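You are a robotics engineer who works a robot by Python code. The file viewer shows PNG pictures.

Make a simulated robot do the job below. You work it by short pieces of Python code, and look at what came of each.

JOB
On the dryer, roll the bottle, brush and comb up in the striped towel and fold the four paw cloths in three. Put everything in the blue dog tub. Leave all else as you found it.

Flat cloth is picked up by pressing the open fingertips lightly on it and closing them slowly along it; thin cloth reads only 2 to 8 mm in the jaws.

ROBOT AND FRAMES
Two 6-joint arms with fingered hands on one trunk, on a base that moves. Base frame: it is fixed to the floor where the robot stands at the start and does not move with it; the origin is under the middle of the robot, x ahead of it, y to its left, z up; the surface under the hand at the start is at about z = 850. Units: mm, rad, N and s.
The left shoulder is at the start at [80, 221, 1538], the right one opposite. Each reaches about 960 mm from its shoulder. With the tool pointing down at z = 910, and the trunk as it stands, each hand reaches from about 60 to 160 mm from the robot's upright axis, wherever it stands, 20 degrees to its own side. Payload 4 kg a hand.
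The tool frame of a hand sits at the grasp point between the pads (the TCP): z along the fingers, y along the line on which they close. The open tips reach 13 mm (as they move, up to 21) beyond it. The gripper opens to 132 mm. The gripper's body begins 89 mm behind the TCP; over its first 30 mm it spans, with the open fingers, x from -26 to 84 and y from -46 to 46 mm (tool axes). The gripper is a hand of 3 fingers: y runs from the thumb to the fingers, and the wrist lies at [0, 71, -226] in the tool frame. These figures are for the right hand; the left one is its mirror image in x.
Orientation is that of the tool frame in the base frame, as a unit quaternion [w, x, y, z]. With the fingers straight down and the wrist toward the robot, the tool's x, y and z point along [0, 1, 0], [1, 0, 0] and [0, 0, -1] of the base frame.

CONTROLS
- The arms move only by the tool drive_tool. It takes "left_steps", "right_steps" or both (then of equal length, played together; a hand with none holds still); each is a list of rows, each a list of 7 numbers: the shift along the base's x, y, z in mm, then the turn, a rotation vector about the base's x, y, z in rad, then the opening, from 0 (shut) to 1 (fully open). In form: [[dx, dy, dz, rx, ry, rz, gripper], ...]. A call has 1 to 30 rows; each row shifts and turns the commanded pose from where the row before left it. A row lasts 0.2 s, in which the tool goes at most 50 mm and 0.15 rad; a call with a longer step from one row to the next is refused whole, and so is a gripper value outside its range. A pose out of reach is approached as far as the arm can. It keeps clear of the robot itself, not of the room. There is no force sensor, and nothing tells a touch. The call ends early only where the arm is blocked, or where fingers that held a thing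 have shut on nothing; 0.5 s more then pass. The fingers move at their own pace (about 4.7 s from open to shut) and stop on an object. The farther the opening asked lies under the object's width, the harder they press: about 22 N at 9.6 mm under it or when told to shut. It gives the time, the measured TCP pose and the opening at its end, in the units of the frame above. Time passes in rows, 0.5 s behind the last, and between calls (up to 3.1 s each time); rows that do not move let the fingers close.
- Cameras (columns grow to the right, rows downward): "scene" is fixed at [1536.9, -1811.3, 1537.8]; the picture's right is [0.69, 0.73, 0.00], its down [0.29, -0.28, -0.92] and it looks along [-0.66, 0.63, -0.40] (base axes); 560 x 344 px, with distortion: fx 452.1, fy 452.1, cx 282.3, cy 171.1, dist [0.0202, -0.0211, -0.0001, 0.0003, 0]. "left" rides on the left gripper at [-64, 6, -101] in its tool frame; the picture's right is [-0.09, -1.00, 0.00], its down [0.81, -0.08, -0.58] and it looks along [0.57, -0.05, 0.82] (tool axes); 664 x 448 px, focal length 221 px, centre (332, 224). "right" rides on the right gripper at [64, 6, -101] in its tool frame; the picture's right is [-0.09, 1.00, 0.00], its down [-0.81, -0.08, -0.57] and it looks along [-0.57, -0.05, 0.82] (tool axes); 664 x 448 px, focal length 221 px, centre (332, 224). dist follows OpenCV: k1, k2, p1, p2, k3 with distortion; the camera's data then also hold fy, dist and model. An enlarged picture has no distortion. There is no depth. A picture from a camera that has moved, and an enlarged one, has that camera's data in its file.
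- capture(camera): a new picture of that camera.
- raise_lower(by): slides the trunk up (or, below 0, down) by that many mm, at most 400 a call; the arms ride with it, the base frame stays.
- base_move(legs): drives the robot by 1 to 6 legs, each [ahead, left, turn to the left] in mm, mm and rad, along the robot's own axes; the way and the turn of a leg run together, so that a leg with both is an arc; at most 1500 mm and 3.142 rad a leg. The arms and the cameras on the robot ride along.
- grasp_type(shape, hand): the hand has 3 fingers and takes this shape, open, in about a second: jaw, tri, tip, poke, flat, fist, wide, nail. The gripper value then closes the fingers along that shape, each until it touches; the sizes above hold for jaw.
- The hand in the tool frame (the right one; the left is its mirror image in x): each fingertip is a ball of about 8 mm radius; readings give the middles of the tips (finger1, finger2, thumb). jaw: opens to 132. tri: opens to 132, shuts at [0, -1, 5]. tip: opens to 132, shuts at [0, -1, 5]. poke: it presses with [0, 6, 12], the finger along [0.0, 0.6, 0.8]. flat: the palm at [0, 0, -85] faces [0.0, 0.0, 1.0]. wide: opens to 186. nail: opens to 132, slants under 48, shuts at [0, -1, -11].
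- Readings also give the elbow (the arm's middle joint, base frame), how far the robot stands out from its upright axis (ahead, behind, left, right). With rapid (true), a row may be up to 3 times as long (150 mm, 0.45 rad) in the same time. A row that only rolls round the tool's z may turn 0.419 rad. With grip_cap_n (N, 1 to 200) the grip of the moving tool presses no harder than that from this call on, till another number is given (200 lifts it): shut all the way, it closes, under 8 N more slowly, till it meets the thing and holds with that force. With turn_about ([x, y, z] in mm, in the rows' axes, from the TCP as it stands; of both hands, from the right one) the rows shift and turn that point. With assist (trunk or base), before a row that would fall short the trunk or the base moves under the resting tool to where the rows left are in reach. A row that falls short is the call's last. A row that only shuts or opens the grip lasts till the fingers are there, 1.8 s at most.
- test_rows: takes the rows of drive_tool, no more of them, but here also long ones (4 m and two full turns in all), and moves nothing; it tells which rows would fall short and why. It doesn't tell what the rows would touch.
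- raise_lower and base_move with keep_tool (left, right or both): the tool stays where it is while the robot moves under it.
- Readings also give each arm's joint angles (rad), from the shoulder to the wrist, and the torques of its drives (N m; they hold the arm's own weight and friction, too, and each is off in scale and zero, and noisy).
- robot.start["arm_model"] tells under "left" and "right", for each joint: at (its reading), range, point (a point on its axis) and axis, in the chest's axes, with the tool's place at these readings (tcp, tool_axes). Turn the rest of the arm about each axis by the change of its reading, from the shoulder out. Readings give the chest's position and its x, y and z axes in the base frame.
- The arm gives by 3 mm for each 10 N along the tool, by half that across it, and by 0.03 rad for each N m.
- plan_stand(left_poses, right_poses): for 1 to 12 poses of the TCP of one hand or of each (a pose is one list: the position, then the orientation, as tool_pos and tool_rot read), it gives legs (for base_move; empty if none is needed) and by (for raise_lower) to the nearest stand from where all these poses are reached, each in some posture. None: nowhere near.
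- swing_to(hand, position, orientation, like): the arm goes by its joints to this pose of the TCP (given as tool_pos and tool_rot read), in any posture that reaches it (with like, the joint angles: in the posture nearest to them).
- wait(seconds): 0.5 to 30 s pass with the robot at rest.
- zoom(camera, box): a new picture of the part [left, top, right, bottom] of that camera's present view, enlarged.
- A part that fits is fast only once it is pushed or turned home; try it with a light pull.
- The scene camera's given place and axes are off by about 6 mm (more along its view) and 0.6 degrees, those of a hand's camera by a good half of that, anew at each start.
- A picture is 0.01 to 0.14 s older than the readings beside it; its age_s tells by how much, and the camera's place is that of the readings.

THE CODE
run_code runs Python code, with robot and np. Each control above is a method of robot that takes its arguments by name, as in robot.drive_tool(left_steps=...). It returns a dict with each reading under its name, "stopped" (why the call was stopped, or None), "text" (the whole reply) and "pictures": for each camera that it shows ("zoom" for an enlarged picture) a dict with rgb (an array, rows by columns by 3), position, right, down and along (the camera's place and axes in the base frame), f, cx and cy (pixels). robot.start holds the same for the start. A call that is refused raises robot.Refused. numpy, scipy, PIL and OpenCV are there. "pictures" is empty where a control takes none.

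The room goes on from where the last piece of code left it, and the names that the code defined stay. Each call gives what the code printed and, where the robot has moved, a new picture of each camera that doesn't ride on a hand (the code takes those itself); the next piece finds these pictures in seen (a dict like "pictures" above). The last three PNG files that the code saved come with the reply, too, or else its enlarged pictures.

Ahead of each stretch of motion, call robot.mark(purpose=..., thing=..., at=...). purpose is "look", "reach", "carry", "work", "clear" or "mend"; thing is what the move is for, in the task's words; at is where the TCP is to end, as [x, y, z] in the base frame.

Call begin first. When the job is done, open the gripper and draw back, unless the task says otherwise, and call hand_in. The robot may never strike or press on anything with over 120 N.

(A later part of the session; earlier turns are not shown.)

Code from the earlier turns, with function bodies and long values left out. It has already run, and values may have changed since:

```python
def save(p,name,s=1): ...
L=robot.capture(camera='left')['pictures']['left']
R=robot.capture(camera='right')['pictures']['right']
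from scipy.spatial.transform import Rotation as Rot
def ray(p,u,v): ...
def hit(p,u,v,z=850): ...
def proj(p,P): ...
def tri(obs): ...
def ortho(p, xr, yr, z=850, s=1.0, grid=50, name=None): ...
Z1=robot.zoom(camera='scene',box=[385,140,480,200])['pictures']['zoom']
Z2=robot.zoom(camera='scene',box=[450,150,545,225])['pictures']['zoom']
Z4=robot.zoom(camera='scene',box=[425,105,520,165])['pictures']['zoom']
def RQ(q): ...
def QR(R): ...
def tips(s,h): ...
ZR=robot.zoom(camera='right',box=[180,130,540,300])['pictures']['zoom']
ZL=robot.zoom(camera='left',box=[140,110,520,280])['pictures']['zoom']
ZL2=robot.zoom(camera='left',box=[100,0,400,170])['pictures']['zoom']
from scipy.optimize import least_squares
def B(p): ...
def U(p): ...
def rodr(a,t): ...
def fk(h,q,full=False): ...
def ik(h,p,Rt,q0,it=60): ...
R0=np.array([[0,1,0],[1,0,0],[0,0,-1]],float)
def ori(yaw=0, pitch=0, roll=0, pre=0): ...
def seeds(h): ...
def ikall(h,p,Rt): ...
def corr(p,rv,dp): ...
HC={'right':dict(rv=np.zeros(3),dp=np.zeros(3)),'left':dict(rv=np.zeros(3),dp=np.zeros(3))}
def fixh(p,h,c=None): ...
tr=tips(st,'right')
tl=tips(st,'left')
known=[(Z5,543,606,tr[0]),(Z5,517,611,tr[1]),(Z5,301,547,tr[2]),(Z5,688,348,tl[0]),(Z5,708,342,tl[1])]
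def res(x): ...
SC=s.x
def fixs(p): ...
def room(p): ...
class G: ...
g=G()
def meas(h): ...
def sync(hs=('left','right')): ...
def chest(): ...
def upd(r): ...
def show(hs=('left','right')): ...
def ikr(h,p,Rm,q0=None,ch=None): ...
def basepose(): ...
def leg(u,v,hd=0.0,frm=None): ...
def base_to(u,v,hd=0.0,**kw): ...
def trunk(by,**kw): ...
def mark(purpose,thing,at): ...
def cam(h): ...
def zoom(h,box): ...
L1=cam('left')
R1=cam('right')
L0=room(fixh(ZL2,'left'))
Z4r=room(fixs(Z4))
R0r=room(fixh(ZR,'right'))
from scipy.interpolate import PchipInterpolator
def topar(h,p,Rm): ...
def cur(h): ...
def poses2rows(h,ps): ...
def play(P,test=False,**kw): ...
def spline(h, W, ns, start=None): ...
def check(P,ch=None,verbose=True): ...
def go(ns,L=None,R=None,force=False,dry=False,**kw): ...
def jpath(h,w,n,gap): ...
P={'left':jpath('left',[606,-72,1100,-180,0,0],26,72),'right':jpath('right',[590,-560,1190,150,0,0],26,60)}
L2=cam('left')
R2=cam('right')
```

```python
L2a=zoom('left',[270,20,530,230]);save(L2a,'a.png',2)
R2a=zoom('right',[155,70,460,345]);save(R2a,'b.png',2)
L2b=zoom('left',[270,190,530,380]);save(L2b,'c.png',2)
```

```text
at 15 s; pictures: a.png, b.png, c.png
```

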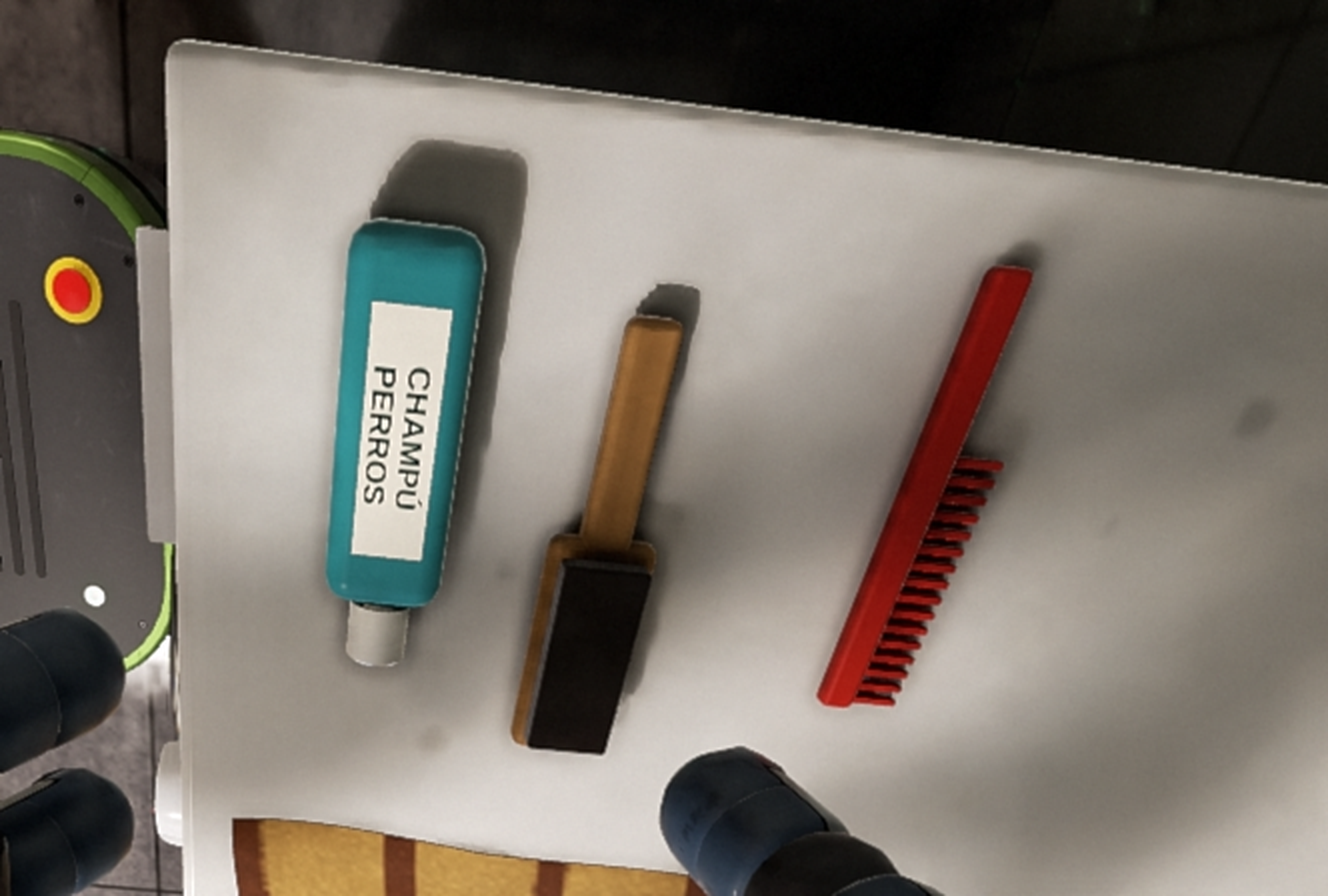

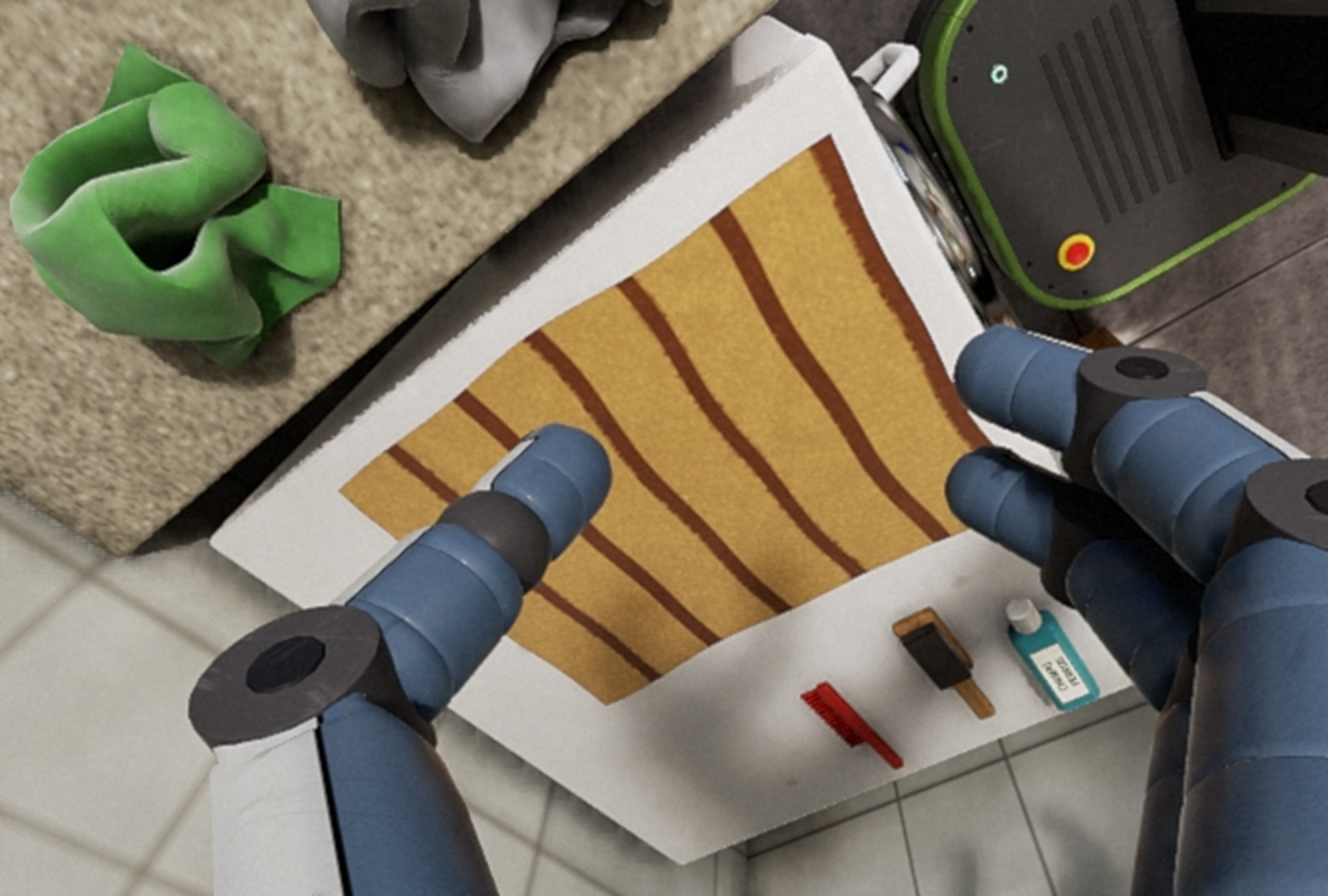

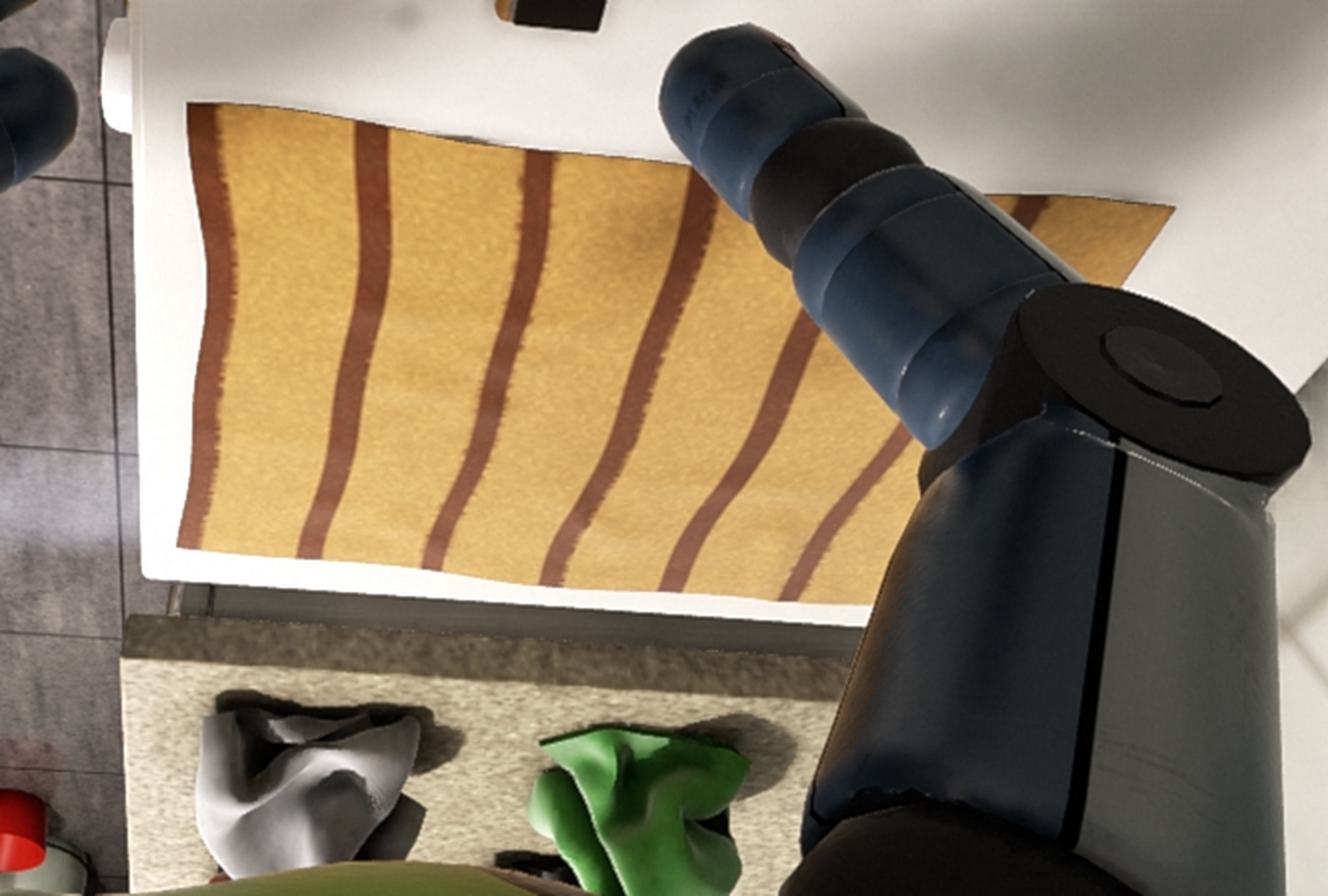

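```python
R2b=zoom('right',[90,70,230,190]);save(R2b,'a.png',1.6)
R2c=zoom('right',[170,0,350,125]);save(R2c,'b.png',1.6)
R2d=zoom('right',[340,60,460,190]);save(R2d,'c.png',1.3)
```

```text
at 15 s; pictures: a.png, b.png, c.png
```

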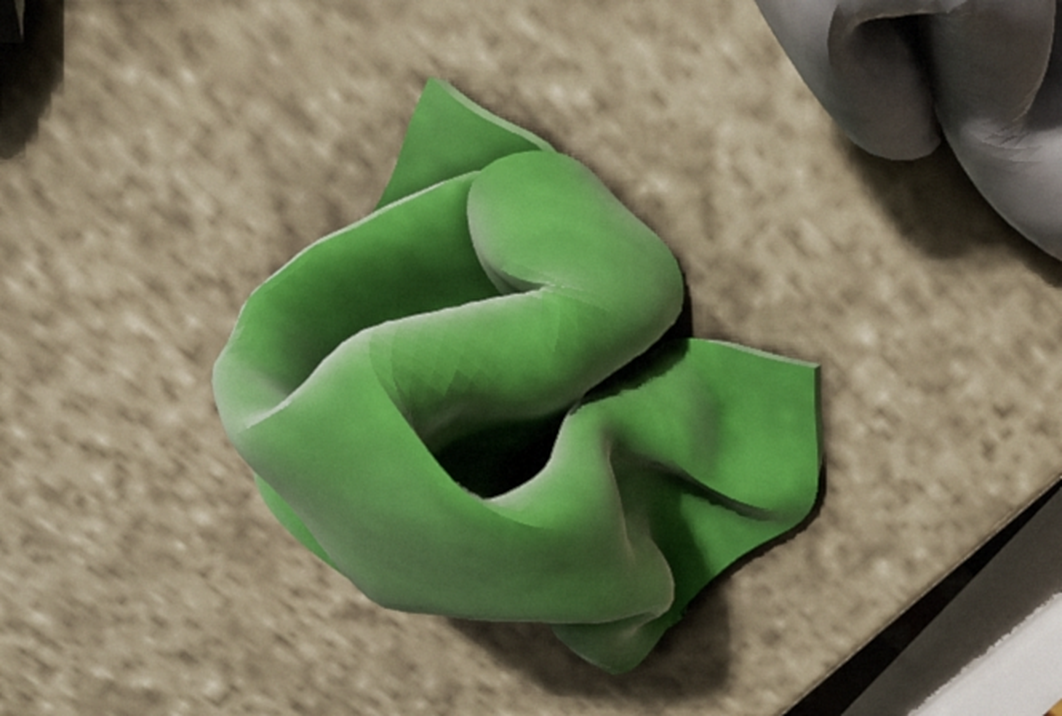

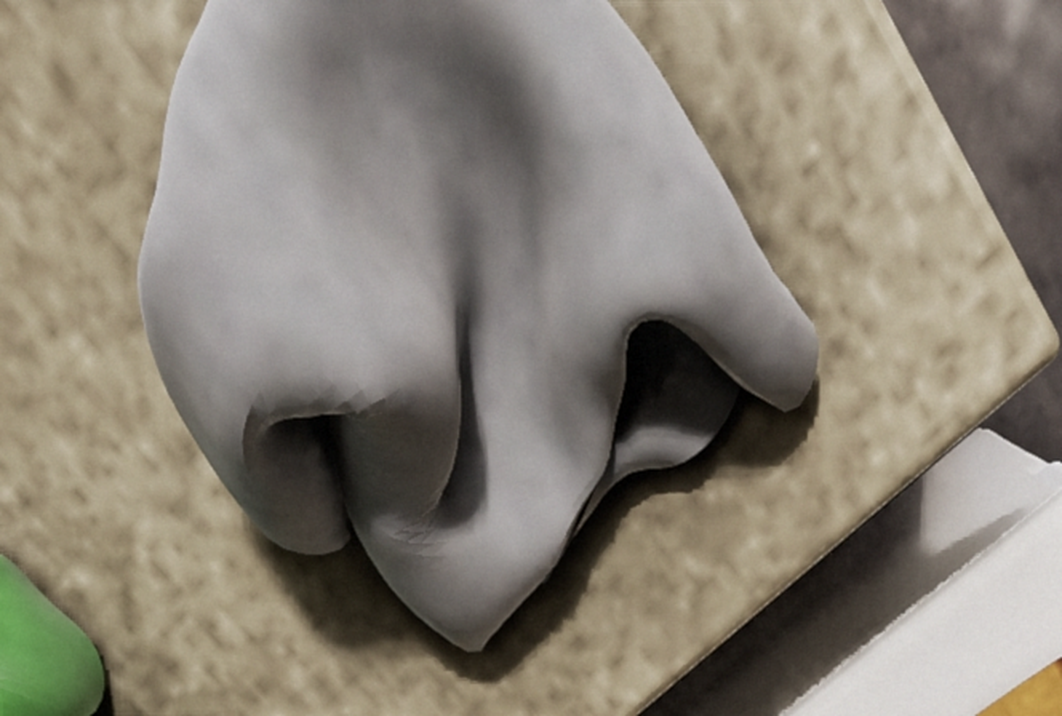

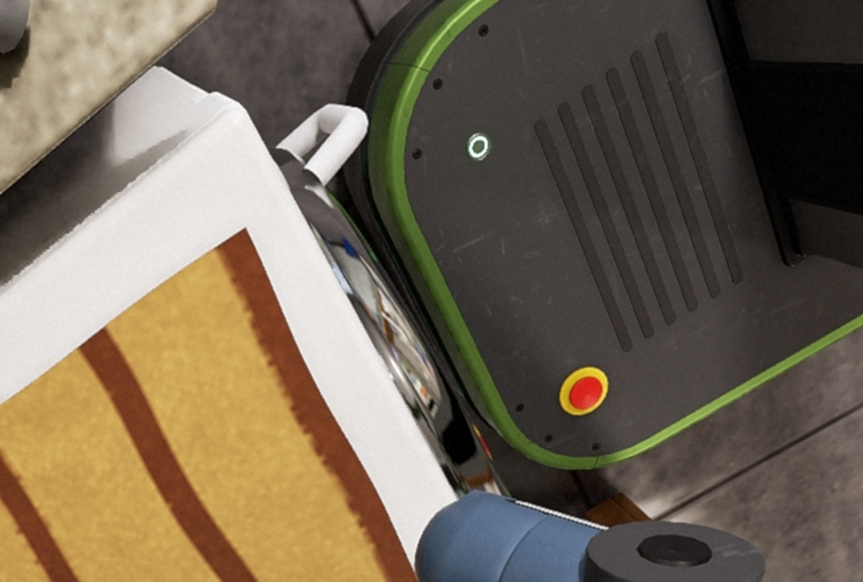

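```python
IM={'ZL2':(ZL2,'left',2),'L1':(L1['raw'],'left',1.5),'L2a':(L2a['raw'],'left',2),'L2b':(L2b['raw'],'left',2),'R2a':(R2a['raw'],'right',2),'ZR':(ZR,'right',2),'R1':(R1['raw'],'right',1.5),'Z4':(Z4,'scene',2),'Z2':(Z2,'scene',2),'Z1':(Z1,'scene',2)}
OB={'c1':[('ZL2',759,242),('L1',685,230),('L2a',452,308),('Z4',405,156)],
'c2':[('ZL2',858,203),('L1',744,244),('L2a',372,301),('Z4',346,149)],
'c3':[('L1',763,9),('L2a',420,561),('Z4',369,208)],
'c4':[('L1',868,9),('L2a',351,554),('Z4',307,199)],
'dBL':[('ZL2',125,675),('L1',216,175),('R2a',681,864)],
'dFL':[('L1',830,356),('L2a',170,40)],
'tNL':[('L2a',233,819),('L2b',187,102),('Z4',106,343)],
'tNR':[('L2b',177,547),('R2a',831,134),('ZR',755,504),('R1',170,333)],
'tFL':[('L2b',1176,207),('R2a',607,705),('Z2',957,29)],
'dFR':[('L2b',142,578),('R2a',826,42),('ZR',728,590),('R1',179,368)],
'dBR':[('R2a',209,542),('R1',894,310)],
'cnt':[('L2b',121,657),('ZR',742,717),('R1',169,423),('Z1',203,182)],
'grn':[('L2b',540,743),('R2a',341,198),('R1',488,453)]}
names=list(OB)
def cams(x):
    C={}
    for k,(p,h,s) in IM.items():
        if h=='scene': C[k]=corr(p,x[0:3],x[3:6])
        else:
            i=6 if h=='left' else 12
            base={'left':L,'right':R}[h]
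            C[k]=fixh(p,h,dict(rv=x[i:i+3],dp=x[i+3:i+6]))
    return C
x0=np.r_[SC,0,0,0,HC['left']['dp'],0,0,0,HC['right']['dp']]
C=cams(x0); X0=np.array([tri([(C[k],u/IM[k][2],v/IM[k][2]) for k,u,v in OB[n]])[0] for n in names])
tipobs=[(ZR,'right',tr,[(1101,318),(1058,454),(135,475)]),(ZL,'left',tl,[(220,372),(256,507),(1131,525)])]
def res(x):
    C=cams(x); X=x[18:].reshape(-1,3); o=[]
    for j,n in enumerate(names):
        for k,u,v in OB[n]:
            p=C[k]; s=IM[k][2]; d=(X[j]-p['position'])@p['along']
            e=(proj(p,X[j])-np.array([u,v])/s)*d/p['f']; o+=list(e/(1.2+(n[0]=='d')*1.5))
    for p,u,v,P in known: o+=list((proj(corr(p,x[:3],x[3:6]),P)-np.array([u,v])/2)*2200/p['f']/2.5)
    for p,h,T,uv in tipobs:
        i=6 if h=='left' else 12
        o+=list(((proj(fixh(p,h,dict(rv=x[i:i+3],dp=x[i+3:i+6])),T)-np.array(uv)/2)*120/p['f']/2.5).ravel())
    return np.r_[o,x[3:6]/7,x[6:9]/0.008,x[9:12]/4,x[12:15]/0.008,x[15:18]/4]
s=least_squares(res,np.r_[x0,X0.ravel()],x_scale=np.r_[([.01]*3+[10]*3)*3,[10]*X0.size])
x=s.x; print(np.degrees(x[0:3]),x[3:6],np.degrees(x[6:9]).round(2).tolist(),x[9:12],np.degrees(x[12:15]).round(2).tolist(),x[15:18],np.sqrt(np.mean(s.fun**2)))
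for n,X in zip(names,x[18:].reshape(-1,3)): print(n,U(X))
print(s.fun)
```

```text
[-1.  -0.2  1. ] [ 4.3 -1.1 -0. ] [-0.24, -0.2, -0.34] [-3.4  3.1 -3.4] [0.02, 0.1, 0.24] [-5.7  0.1 -2. ] 0.4714115824036334
c1 [616.9 -30.4 878.2]
c2 [592.9 -30.5 877.9]
c3 [ 618.7 -105.4  878.2]
c4 [ 593.2 -105.8  878.6]
dBL [1099.    25.   845.2]
dFL [526.1  24.5 846.1]
tNL [ 550.2 -235.3  851.1]
tNR [ 547.7 -533.9  851.8]
tFL [ 971.8 -244.7  851.4]
dFR [ 527.2 -571.   848.5]
dBR [1096.8 -572.3  847.6]
cnt [ 519.7 -603.3  878.5]
grn [ 779.5 -667.1  882.1]
[-0.2  0.  -0.2  0.4 -0.2  0.3 -0.1  0.2 -0.3 -0.  -0.6 -0.3 -0.1 -0.2 -0.8 -0.1  1.9  0.3  1.4 -0.3  0.8  0.2 -0.6 -0.3  0.1 -0.  -0.8 -0.3 -0.4  0.2  0.2
  0.2 -0.1 -0.4 -0.8  0.2 -0.9  0.5 -0.1 -0.3  0.1  0.3  0.   0.  -0.   0.6  0.  -0.1 -0.2 -0.5  0.2 -0.1 -0.1  0.2  0.4 -0.   0.3  0.   0.1  0.2  0.1  0.4
 -0.6  0.2  0.4  0.1 -0.1  0.1 -0.1 -0.   0.4 -0.1  0.2  0.7 -0.4 -0.5 -0.1  0.3 -0.1 -0.3 -0.1  0.2 -0.   0.3 -0.7 -0.8  0.6  0.8  0.9 -0.6  0.6 -0.  -0.1
 -0.3 -0.  -0.3  0.2 -0.2 -0.7  0.1 -0.5 -0.3 -0.8 -0.4 -0.2 -0.4  0.6 -0.2 -0.  -0.5 -0.4 -0.7 -0.8  0.8 -0.9  0.   0.2  0.5 -1.4  0.  -0.5]
at 15 s; pictures: none, as the robot has not moved
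```

```python
SC=x[:6].copy(); HC['left']=dict(rv=x[6:9].copy(),dp=x[9:12].copy()); HC['right']=dict(rv=x[12:15].copy(),dp=x[15:18].copy())
def refix(q):
    h=q['h']; p=q['raw']; o=room(fixs(p) if h=='scene' else fixh(p,h)); o['raw']=p; o['h']=h; return o
L2a=refix(L2a); L2=refix(L2); R2=refix(R2); R2a=refix(R2a); L2b=refix(L2b)
for n,u,v,z in [('bot end',420,221,870),('bot side',345,280,866),('bot side',482,290,866),('shoulder',383,606,872),('cap',377,666,872),('cap l',347,640,864),('cap r',407,640,864),
  ('handle end',655,316,858),('handle l',600,430,857),('handle r',657,440,857),('head',550,540,860),('head',656,545,860),('head end',513,740,860),('bristle end',565,750,874),
  ('comb end',1011,266,855),('comb end2',835,707,857),('spine l',900,490,855),('spine r',943,495,855),('teeth',1003,466,854),('teeth',894,704,854)]:
    print(n,hit(L2a,u/2,v/2,z))
ortho(L2,(500,1100),(-600,60),z=851,s=1.5,grid=50,name='a.png')
```

```text
bot end [605.2  -9.7 870. ]
bot side [584.3 -26.8 866. ]
bot side [626.5 -25.3 866. ]
shoulder [ 606.2 -125.2  872. ]
cap [ 606.3 -148.4  872. ]
cap l [ 594.2 -142.5  864. ]
cap r [ 616.9 -140.2  864. ]
handle end [683.4 -27.3 858. ]
handle l [674.  -62.1 857. ]
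handle r [694.2 -63.3 857. ]
head [664.  -99.2 860. ]
head [702.4 -97.2 860. ]
head end [ 665.3 -179.8  860. ]
bristle end [ 683.7 -175.1  874. ]
comb end [791.2  -3.4 855. ]
comb end2 [ 792.2 -153.6  857. ]
spine l [784.6 -71.1 855. ]
spine r [800.4 -71.3 855. ]
teeth [817.5 -60.1 854. ]
teeth [ 817.1 -151.2  854. ]
at 15 s; pictures: a.png
```

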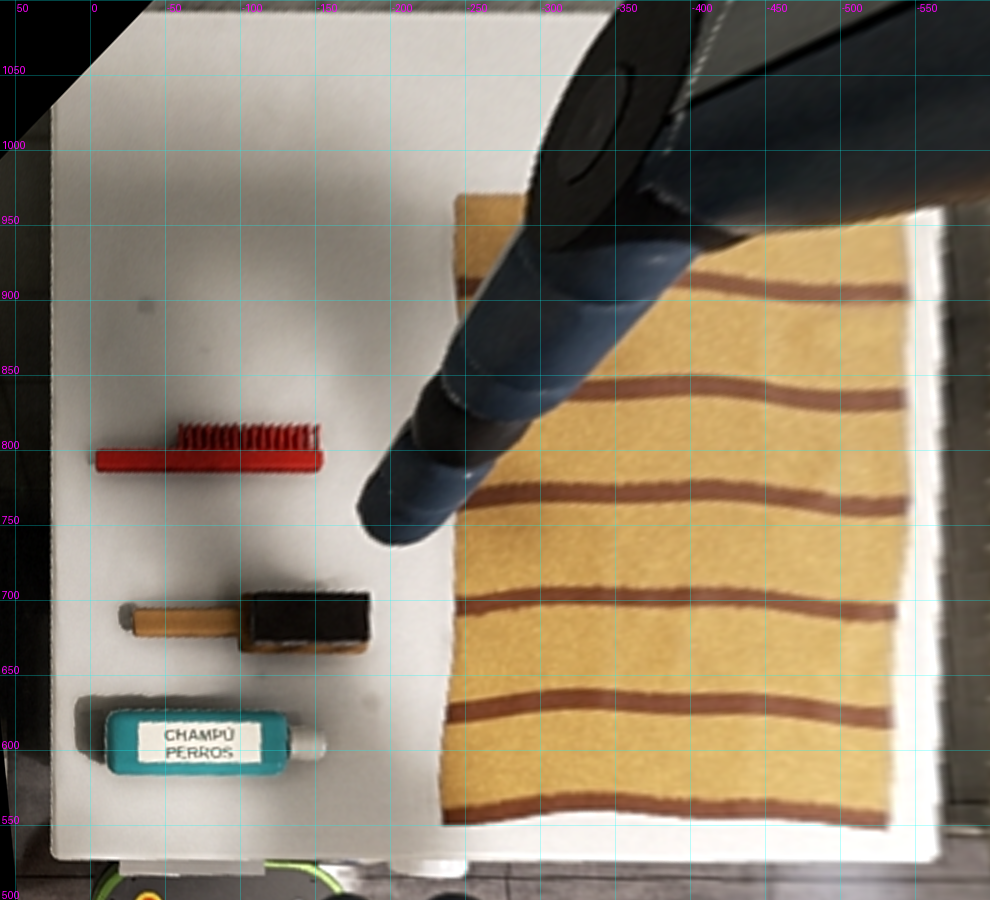

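```python
mark('reach','bottle',(605.5,-72,868))
trunk(-185); show()
go([5,4],L=[[605.5,-72,868.5,-180,0,0,64],[None,None,None,None,None,None,34]]); show(['left'])
L3=cam('left'); save(L3,'l.png',1.3)
```

```text
t 17.5 chest [ 182.6 -225.3 1352.6] head -0.4
left pos [604.3 -70.9 917. ] err [0. 0. 0.] ang 0.0 gap 71.9 q [-0.2 -0.2  0.   2.3 -0.2 -1.5 -2.9] tips [[560.4, -59.2, 912.6], [560.1, -83.2, 912.8], [649.1, -70.7, 913.8]]
right pos [ 586.2 -558.8 1007.7] err [0. 0. 0.] ang 0.0 gap 59.4 q [ 0.3  0.   0.   2.5 -0.2 -1.8 -3. ] tips [[546.7, -550.1, 1002.8], [559.0, -529.1, 1002.6], [620.2, -578.0, 1003.1]]
t 21.0 chest [ 182.5 -225.2 1352.6] head -0.4
left pos [605.  -71.6 867.3] err [-0.5  0.4 -1.2] ang 0.2 gap 39.6 q [-0.2 -0.2  0.   2.2 -0.2 -1.3 -2.9] tips [[576.8, -59.9, 861.6], [577.5, -83.3, 862.4], [630.9, -71.9, 864.2]]
at 21 s; pictures: scene, l.png
```

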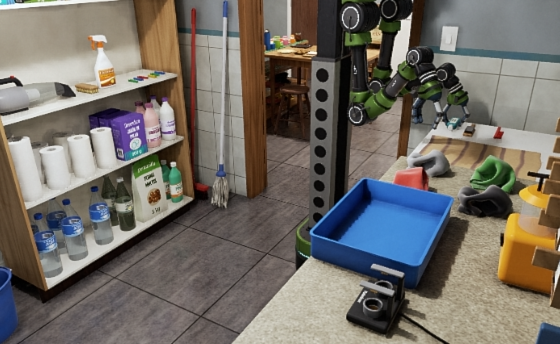

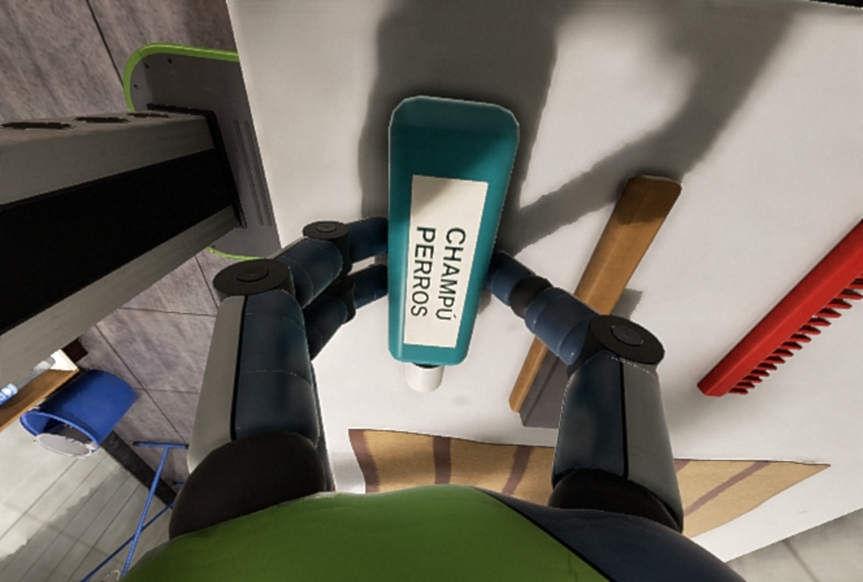

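```python
mark('carry','bottle',(704,-351,870))
go([3,7,4,1],L=[[612,-85,910],[698,-335,912],[704,-351,870.5],[]]); show(['left'])
mark('clear','bottle',(704,-351,915))
go([3,3],L=[[None,None,None,None,None,None,56],[704,-345,912,None,None,None,60]])
mark('reach','brush',(683.5,-148,864))
go([7],L=[[683.5,-148,905,None,None,None,60]]); show(['left'])
L4=cam('left'); save(L4,'l.png',1.5)
```

```text
left rows 15 step 52.6 rot 0.000 dq 0.13 qend [-0.74, 0.38, 0.0, 1.53, -0.46, -1.38, -2.43] BAD []
Traceback (most recent call last):
  File "code22", line 3, in <module>
    go([3,7,4,1],L=[[612,-85,910],[698,-335,912],[704,-351,870.5],[]]); show(['left'])
    ~~^^^^^^^^^^^^^^^^^^^^^^^^^^^^^^^^^^^^^^^^^^^^^^^^^^^^^^^^^^^^^^^^
  File "code15", line 56, in go
    if not ok and not force: raise RuntimeError('path not feasible')
                             ^^^^^^^^^^^^^^^^^^^^^^^^^^^^^^^^^^^^^^^
RuntimeError: path not feasible
at 21 s; pictures: none, as the robot has not moved
```

```python
mark('carry','bottle',(704,-351,870))
go([3,9,4,1],L=[[612,-85,910],[698,-335,912],[704,-351,870.5],[]]); show(['left'])
mark('clear','bottle',(704,-351,915))
go([3,3],L=[[None,None,None,None,None,None,56],[704,-345,912,None,None,None,60]])
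mark('reach','brush',(683.5,-148,864))
go([7],L=[[683.5,-148,905,None,None,None,60]]); show(['left'])
L4=cam('left'); save(L4,'l.png',1.5)
```

```text
t 24.7 chest [ 183.4 -226.3 1352.6] head -0.4
left pos [ 703.3 -351.   869.4] err [-0.7  0.  -1.1] ang 0.0 gap 38.9 q [-0.7  0.4  0.   1.5 -0.5 -1.4 -2.4] tips [[676.5, -338.9, 863.0], [675.9, -362.6, 864.6], [729.9, -350.5, 866.1]]
t 29.1 chest [ 182.9 -225.5 1352.6] head -0.4
left pos [ 683.  -148.2  903.7] err [-0.5 -0.2 -1.3] ang 0.2 gap 59.8 q [-0.4  0.1  0.   2.1 -0.2 -1.5 -2.8] tips [[644.8, -136.6, 898.4], [644.4, -160.9, 898.4], [721.6, -148.6, 899.7]]
at 29 s; pictures: scene, l.png
```

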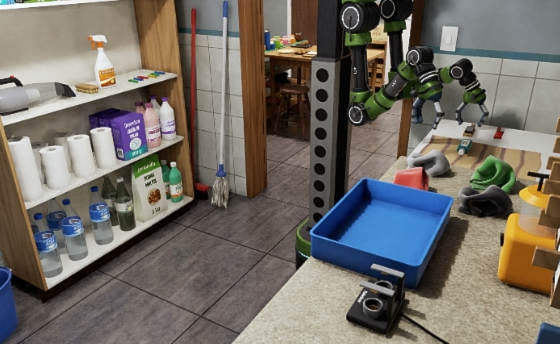

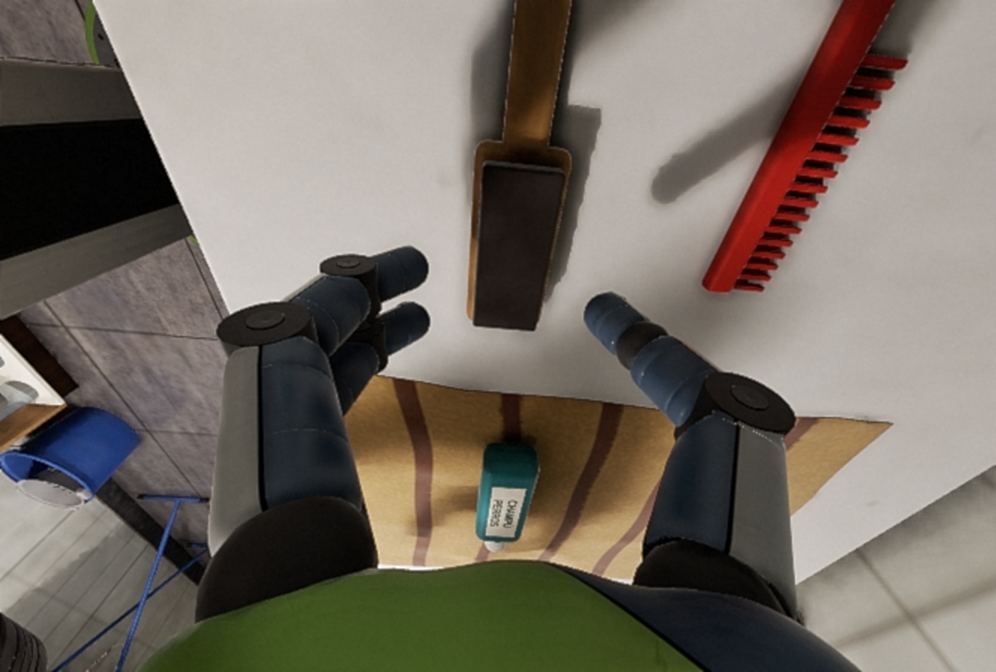

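```python
print(hit(L4,491/1.5,488/1.5,880),hit(L4,530/1.5,489/1.5,880),hit(L4,486/1.5,532/1.5,880),hit(L4,519/1.5,534/1.5,880))
go([4,4],L=[[684,-148,865.2,None,None,None,56],[None,None,None,None,None,None,31]]); show(['left'])
if g.s['left_finger_gap']>32:
    mark('carry','brush',(738,-460,867))
    go([3,10,4,1],L=[[692,-160,902],[741,-455,903],[738.5,-460,867.5],[]]); show(['left'])
    L5=cam('left'); save(L5,'l.png',1.5)
```

```text
[ 688.7 -309.1  880. ] [ 716.5 -307.4  880. ] [ 690.2 -376.3  880. ] [ 717.9 -376.8  880. ]
t 32.1 chest [ 182.7 -225.5 1352.6] head -0.4
left pos [ 683.3 -148.1  864.2] err [-0.7 -0.1 -1. ] ang 0.1 gap 37.0 q [-0.4  0.   0.   2.  -0.3 -1.4 -2.8] tips [[657.9, -135.9, 859.9], [656.4, -160.3, 860.0], [708.4, -148.2, 861.2]]
t 36.0 chest [ 183.5 -226.8 1352.6] head -0.4
left pos [ 738.1 -460.2  866.2] err [-0.4 -0.2 -1.3] ang 0.1 gap 37.0 q [-0.8  0.7  0.   1.  -0.5 -1.2 -2.2] tips [[712.7, -448.1, 861.9], [712.9, -472.2, 860.2], [763.6, -460.3, 862.8]]
at 36 s; pictures: scene, l.png
```

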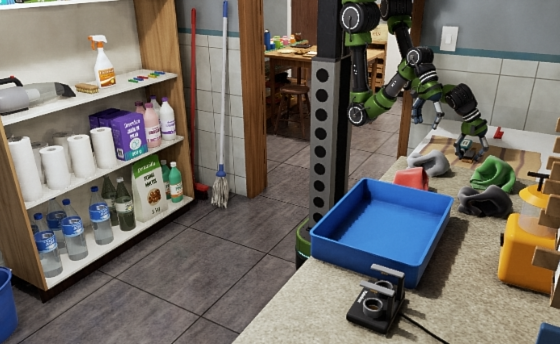

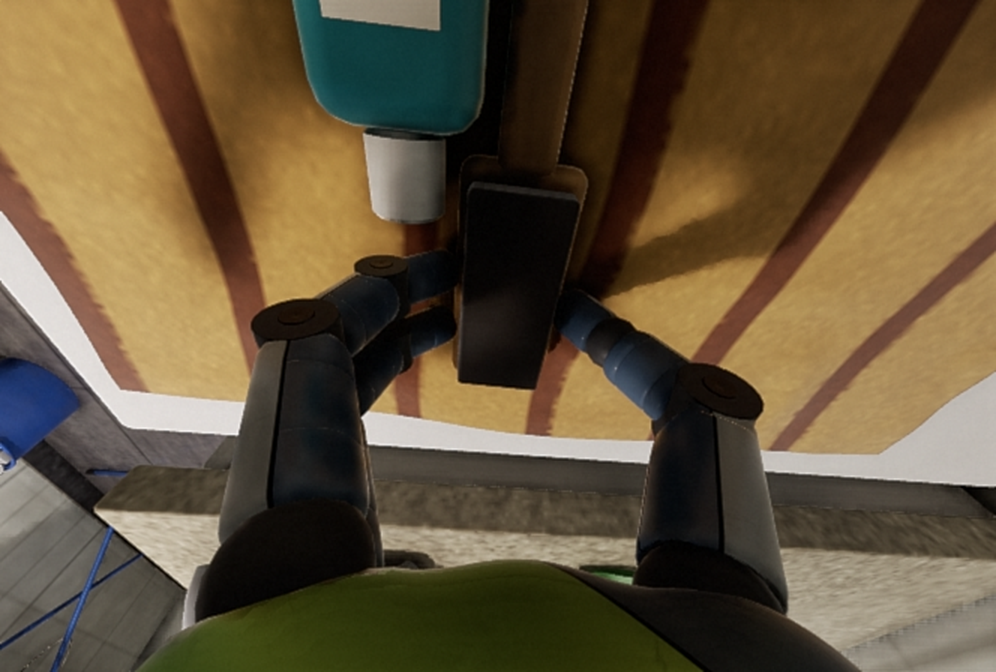

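```python
mark('clear','brush',(738,-455,912))
go([3,3],L=[[None,None,None,None,None,None,52],[740,-452,912,None,None,None,52]])
mark('reach','comb',(801,-88,863))
go([11,4],L=[[799,-100,908,None,None,None,50],[801,-88,864,None,None,None,48]]); show(['left'])
L6=cam('left'); save(L6,'l.png',1.5)
```

```text
t 42.3 chest [ 183.3 -225.4 1352.7] head -0.4
left pos [800.9 -87.2 864.4] err [-0.1  0.8  0.4] ang 0.2 gap 48.8 q [-0.2  0.3  0.   1.7 -0.1 -1.2 -3. ] tips [[768.8, -75.7, 858.4], [768.9, -99.8, 858.9], [833.4, -86.9, 860.3]]
at 42 s; pictures: scene, l.png
```

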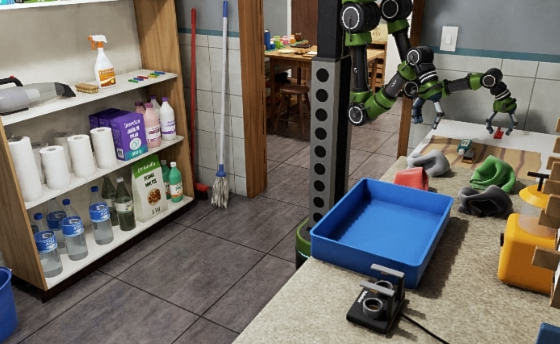

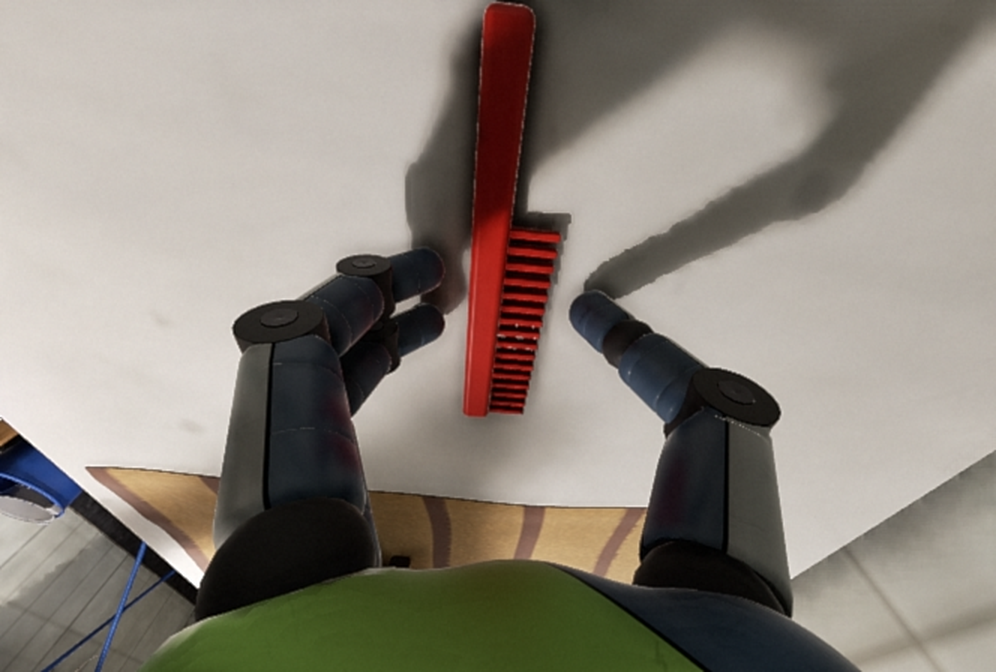

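```python
go([2,3],L=[[None,None,863.3,None,None,None,38],[None,None,None,None,None,None,25]]); show(['left'])
mark('carry','comb',(706,-374,893))
go([4],L=[[797,-95,900]]); show(['left'])
L6=cam('left'); save(L6,'l.png',1.5)
```

```text
t 45.2 chest [ 182.7 -225.5 1352.7] head -0.4
left pos [801.2 -87.4 865.3] err [0.2 0.6 2. ] ang 0.4 gap 25.5 q [-0.2  0.3  0.   1.7 -0.1 -1.2 -3. ] tips [[781.5, -75.0, 861.9], [782.1, -99.6, 860.4], [817.2, -87.3, 863.9]]
t 46.5 chest [ 183.6 -225.4 1352.6] head -0.4
left pos [796.9 -93.6 898.2] err [-0.1  1.4 -1.8] ang 0.1 gap 24.9 q [-0.2  0.3  0.   1.7 -0.1 -1.3 -3. ] tips [[775.7, -81.3, 893.1], [776.7, -106.1, 893.3], [817.1, -93.5, 894.0]]
at 47 s; pictures: scene, l.png
```

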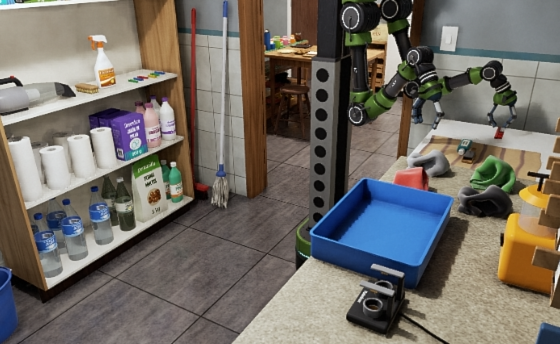

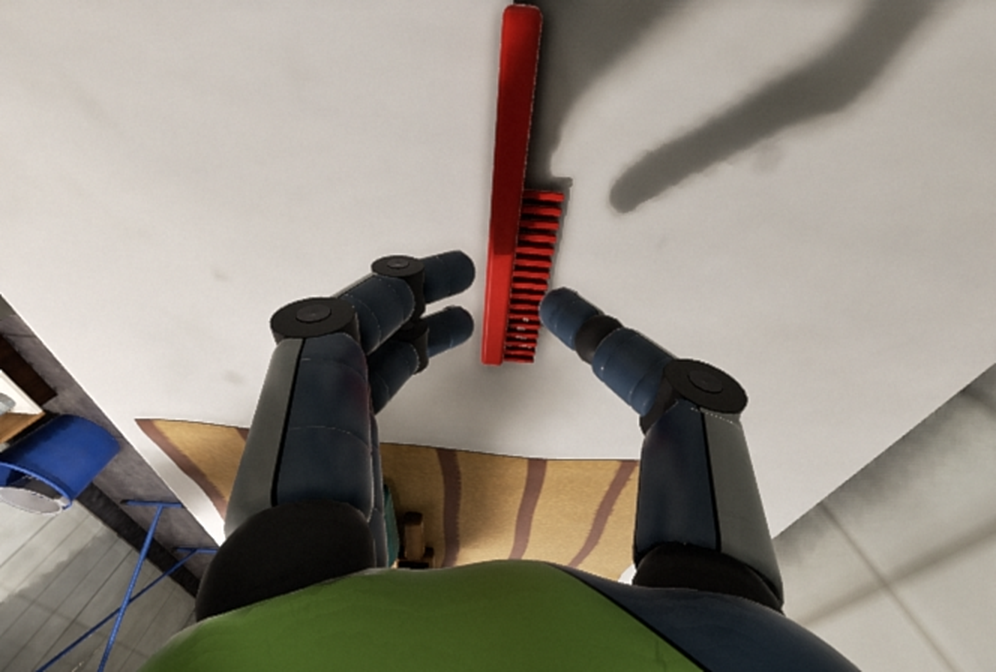

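```python
mark('mend','comb',(801,-85,852))
r=robot.grasp_type(shape='nail',hand='left'); upd(r); g.grip['left']=g.s['left_finger_gap']/132; print(g.s['left_finger_gap'],g.s['left_fingertips'])
g.grip['left']=1.0
go([17],L=[[801,-88,885,None,None,None,43]]); show(['left']); print(g.s['left_fingertips'])
L6=cam('left'); save(L6,'l.png',1.5)
print(hit(L6,332,150,855))
```

```text
130.5 [[-12.1, 72.7, 5.9], [12.1, 71.0, 5.7], [0.4, -72.2, 4.8]]
t 53.2 chest [ 183.5 -225.3 1352.6] head -0.4
left pos [800.4 -87.2 883.9] err [-0.6  0.8 -1.1] ang 0.1 gap 43.1 q [-0.2  0.3  0.   1.7 -0.1 -1.3 -3. ] tips [[770.9, -75.2, 894.2], [771.4, -99.3, 894.6], [829.5, -86.5, 895.4]]
[[-12.0, 29.5, -10.4], [12.1, 29.0, -10.7], [-0.6, -29.1, -11.5]]
[793.1 -63.8 855. ]
at 53 s; pictures: scene, l.png
```

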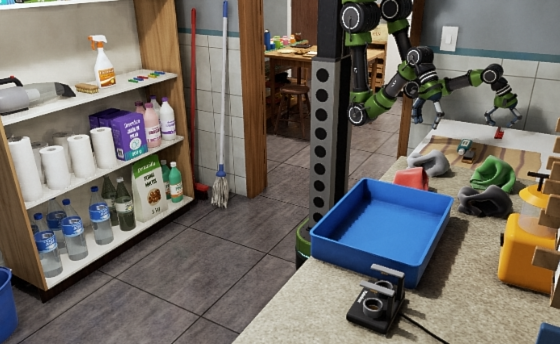

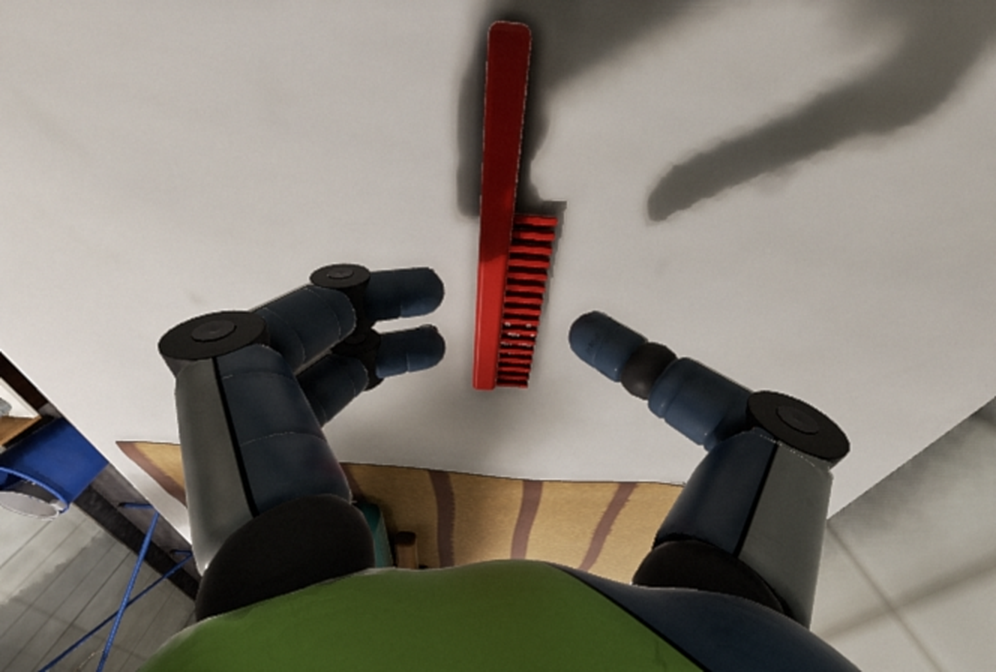

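```python
go([4,2],L=[[801.5,-87,853],[801.5,-87,847.3]]); show(['left'])
go([1],L=[[None,None,None,None,None,None,0]],grip_cap_n=5); show(['left'])
go([3],L=[[None,None,870]]); show(['left'])
L6=cam('left'); save(L6,'l.png',1.5)
```

```text
t 55.1 chest [ 183.  -225.5 1352.7] head -0.4
left pos [801.5 -85.7 847.8] err [-0.   1.3  0.5] ang 0.3 gap 43.3 q [-0.2  0.3  0.   1.6 -0.1 -1.2 -3. ] tips [[771.9, -73.8, 858.0], [772.4, -97.9, 858.3], [831.1, -86.1, 860.8]]
t 56.4 chest [ 183.3 -225.4 1352.6] head -0.4
left pos [801.6 -85.7 847.4] err [0.1 1.3 0.1] ang 0.3 gap 27.3 q [-0.2  0.3  0.   1.6 -0.1 -1.2 -3. ] tips [[781.1, -73.8, 858.3], [781.5, -97.9, 857.2], [824.6, -84.6, 861.2]]
t 57.7 chest [ 183.5 -225.3 1352.6] head -0.4
left pos [801.  -85.9 869.3] err [-0.5  1.1 -0.7] ang 0.1 gap 22.7 q [-0.2  0.3  0.   1.7 -0.1 -1.3 -3. ] tips [[782.7, -74.1, 881.1], [783.1, -98.3, 880.6], [821.8, -86.2, 882.6]]
at 58 s; pictures: scene, l.png
```

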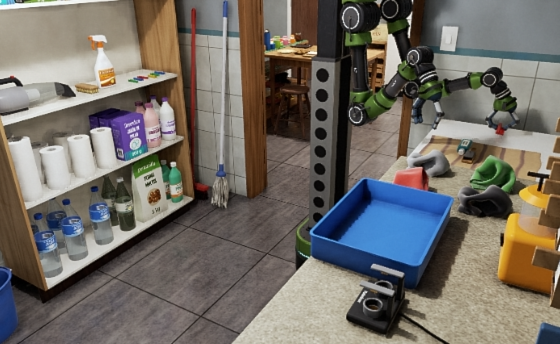

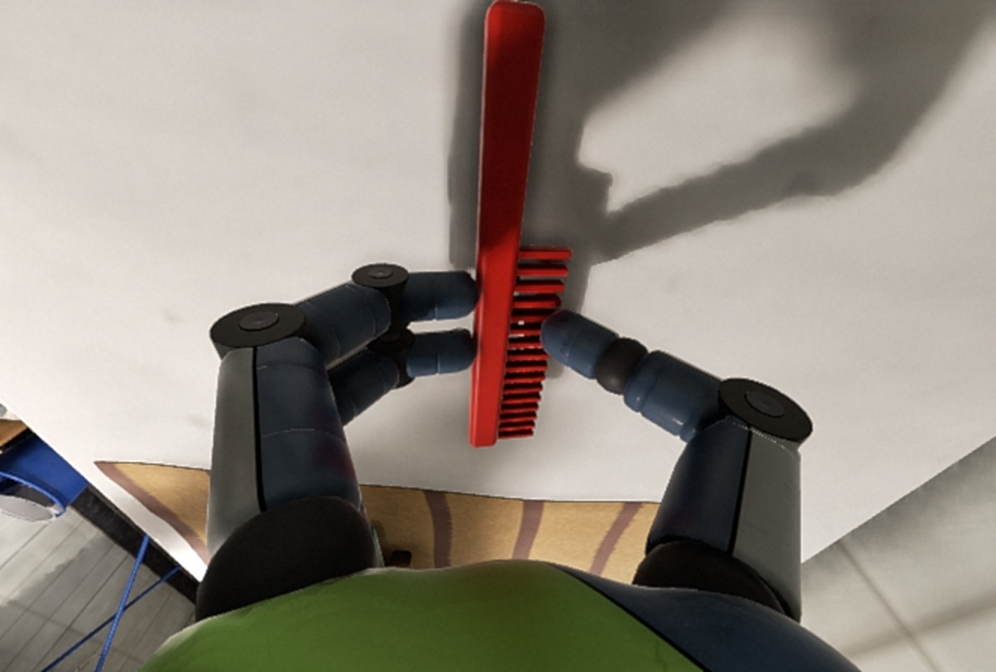

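```python
a=hit(L6,499/1.5,280/1.5,871); b=hit(L6,484/1.5,444/1.5,871); c=hit(L6,515/1.5,2/1.5,869); print(a,b,c)
du=meas('left')[0][0]-a[0]
tu=703.2-3+du
mark('carry','comb',(tu,-372,888))
go([4,12,4,1],L=[[796,-98,906],[tu+3,-362,906],[tu,-372,889],[]]); show(['left'])
L7=cam('left'); save(L7,'l.png',1.5)
```

```text
[795.2 -71.6 871. ] [ 796.6 -162.   871. ] [792.   -3.1 869. ]
t 62.1 chest [ 183.2 -226.4 1352.6] head -0.4
left pos [ 705.9 -371.3  888.2] err [-0.2  0.7 -0.8] ang 0.2 gap 22.2 q [-0.8  0.4  0.   1.5 -0.5 -1.4 -2.4] tips [[686.5, -359.1, 898.7], [688.0, -383.7, 899.5], [726.7, -371.6, 901.5]]
at 62 s; pictures: scene, l.png
```

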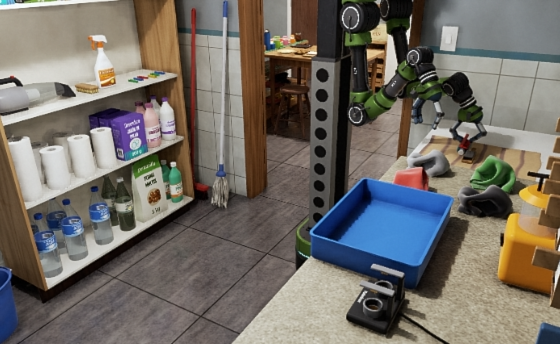

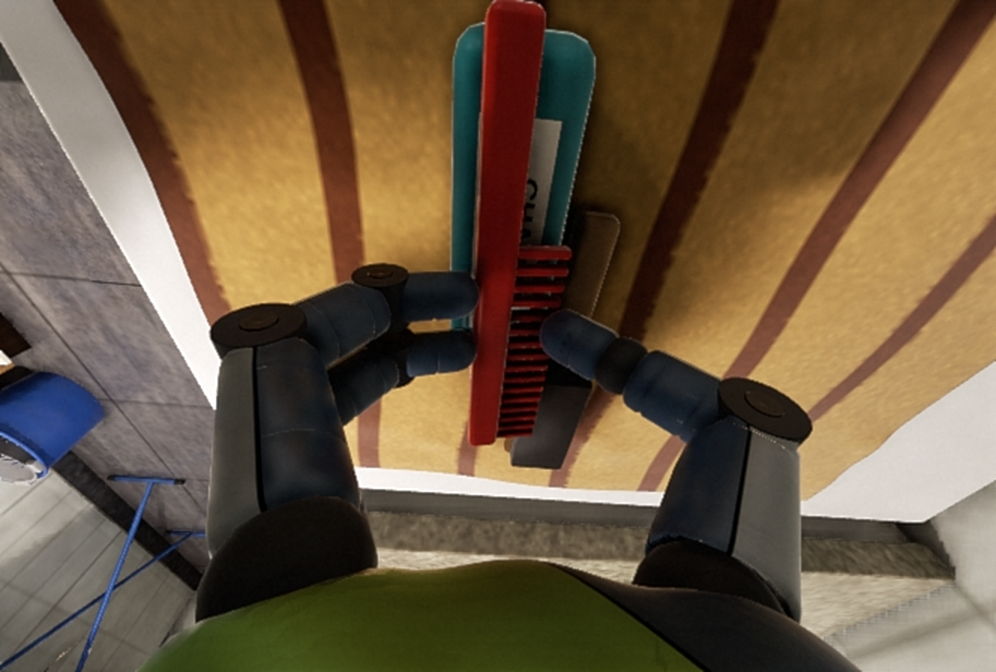

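```python
go([1,4],L=[[None,None,887,None,None,None,20],[None,None,None,None,None,None,44]],grip_cap_n=200)
mark('clear','comb',(690,-350,935))
go([4],L=[[690,-352,935,None,None,None,46]]); show(['left'])
L7=cam('left'); save(L7,'l.png',1.5)
R0r=room(fixh(ZR,'right')); R2d=refix(R2d); Rr=room(fixh(R,'right'))
print('handle',tri([(R0r,483/2,178/2),(R2d,355/1.3,118/1.3)]))
# base corner: led seen from right camera, e-stop seen by both
print('estop',tri([(L2,392/1.5,132/1.5),(R2,651/1.5,221/1.5)]),'led',tri([(L2,400/1.5,239/1.5),(R2,616/1.5,139/1.5)]))
```

```text
t 65.5 chest [ 183.2 -226.4 1352.6] head -0.4
left pos [ 690.2 -351.7  933.5] err [ 0.2  0.3 -1.5] ang 0.1 gap 45.8 q [-0.8  0.4  0.   1.7 -0.5 -1.6 -2.5] tips [[659.4, -339.4, 944.0], [659.3, -363.7, 943.3], [722.1, -351.1, 945.6]]
handle (array([ 444.9, -483. ,  491.3]), [0.4256535461640874, 0.4256535461642033])
estop (array([334.1, -91.8, 257.7]), [0.7214646168961942, 0.7214646168962763]) led (array([ 332.8, -359.1,  257.2]), [0.5526010229846142, 0.5526010229845573])
at 65 s; pictures: scene, l.png
```

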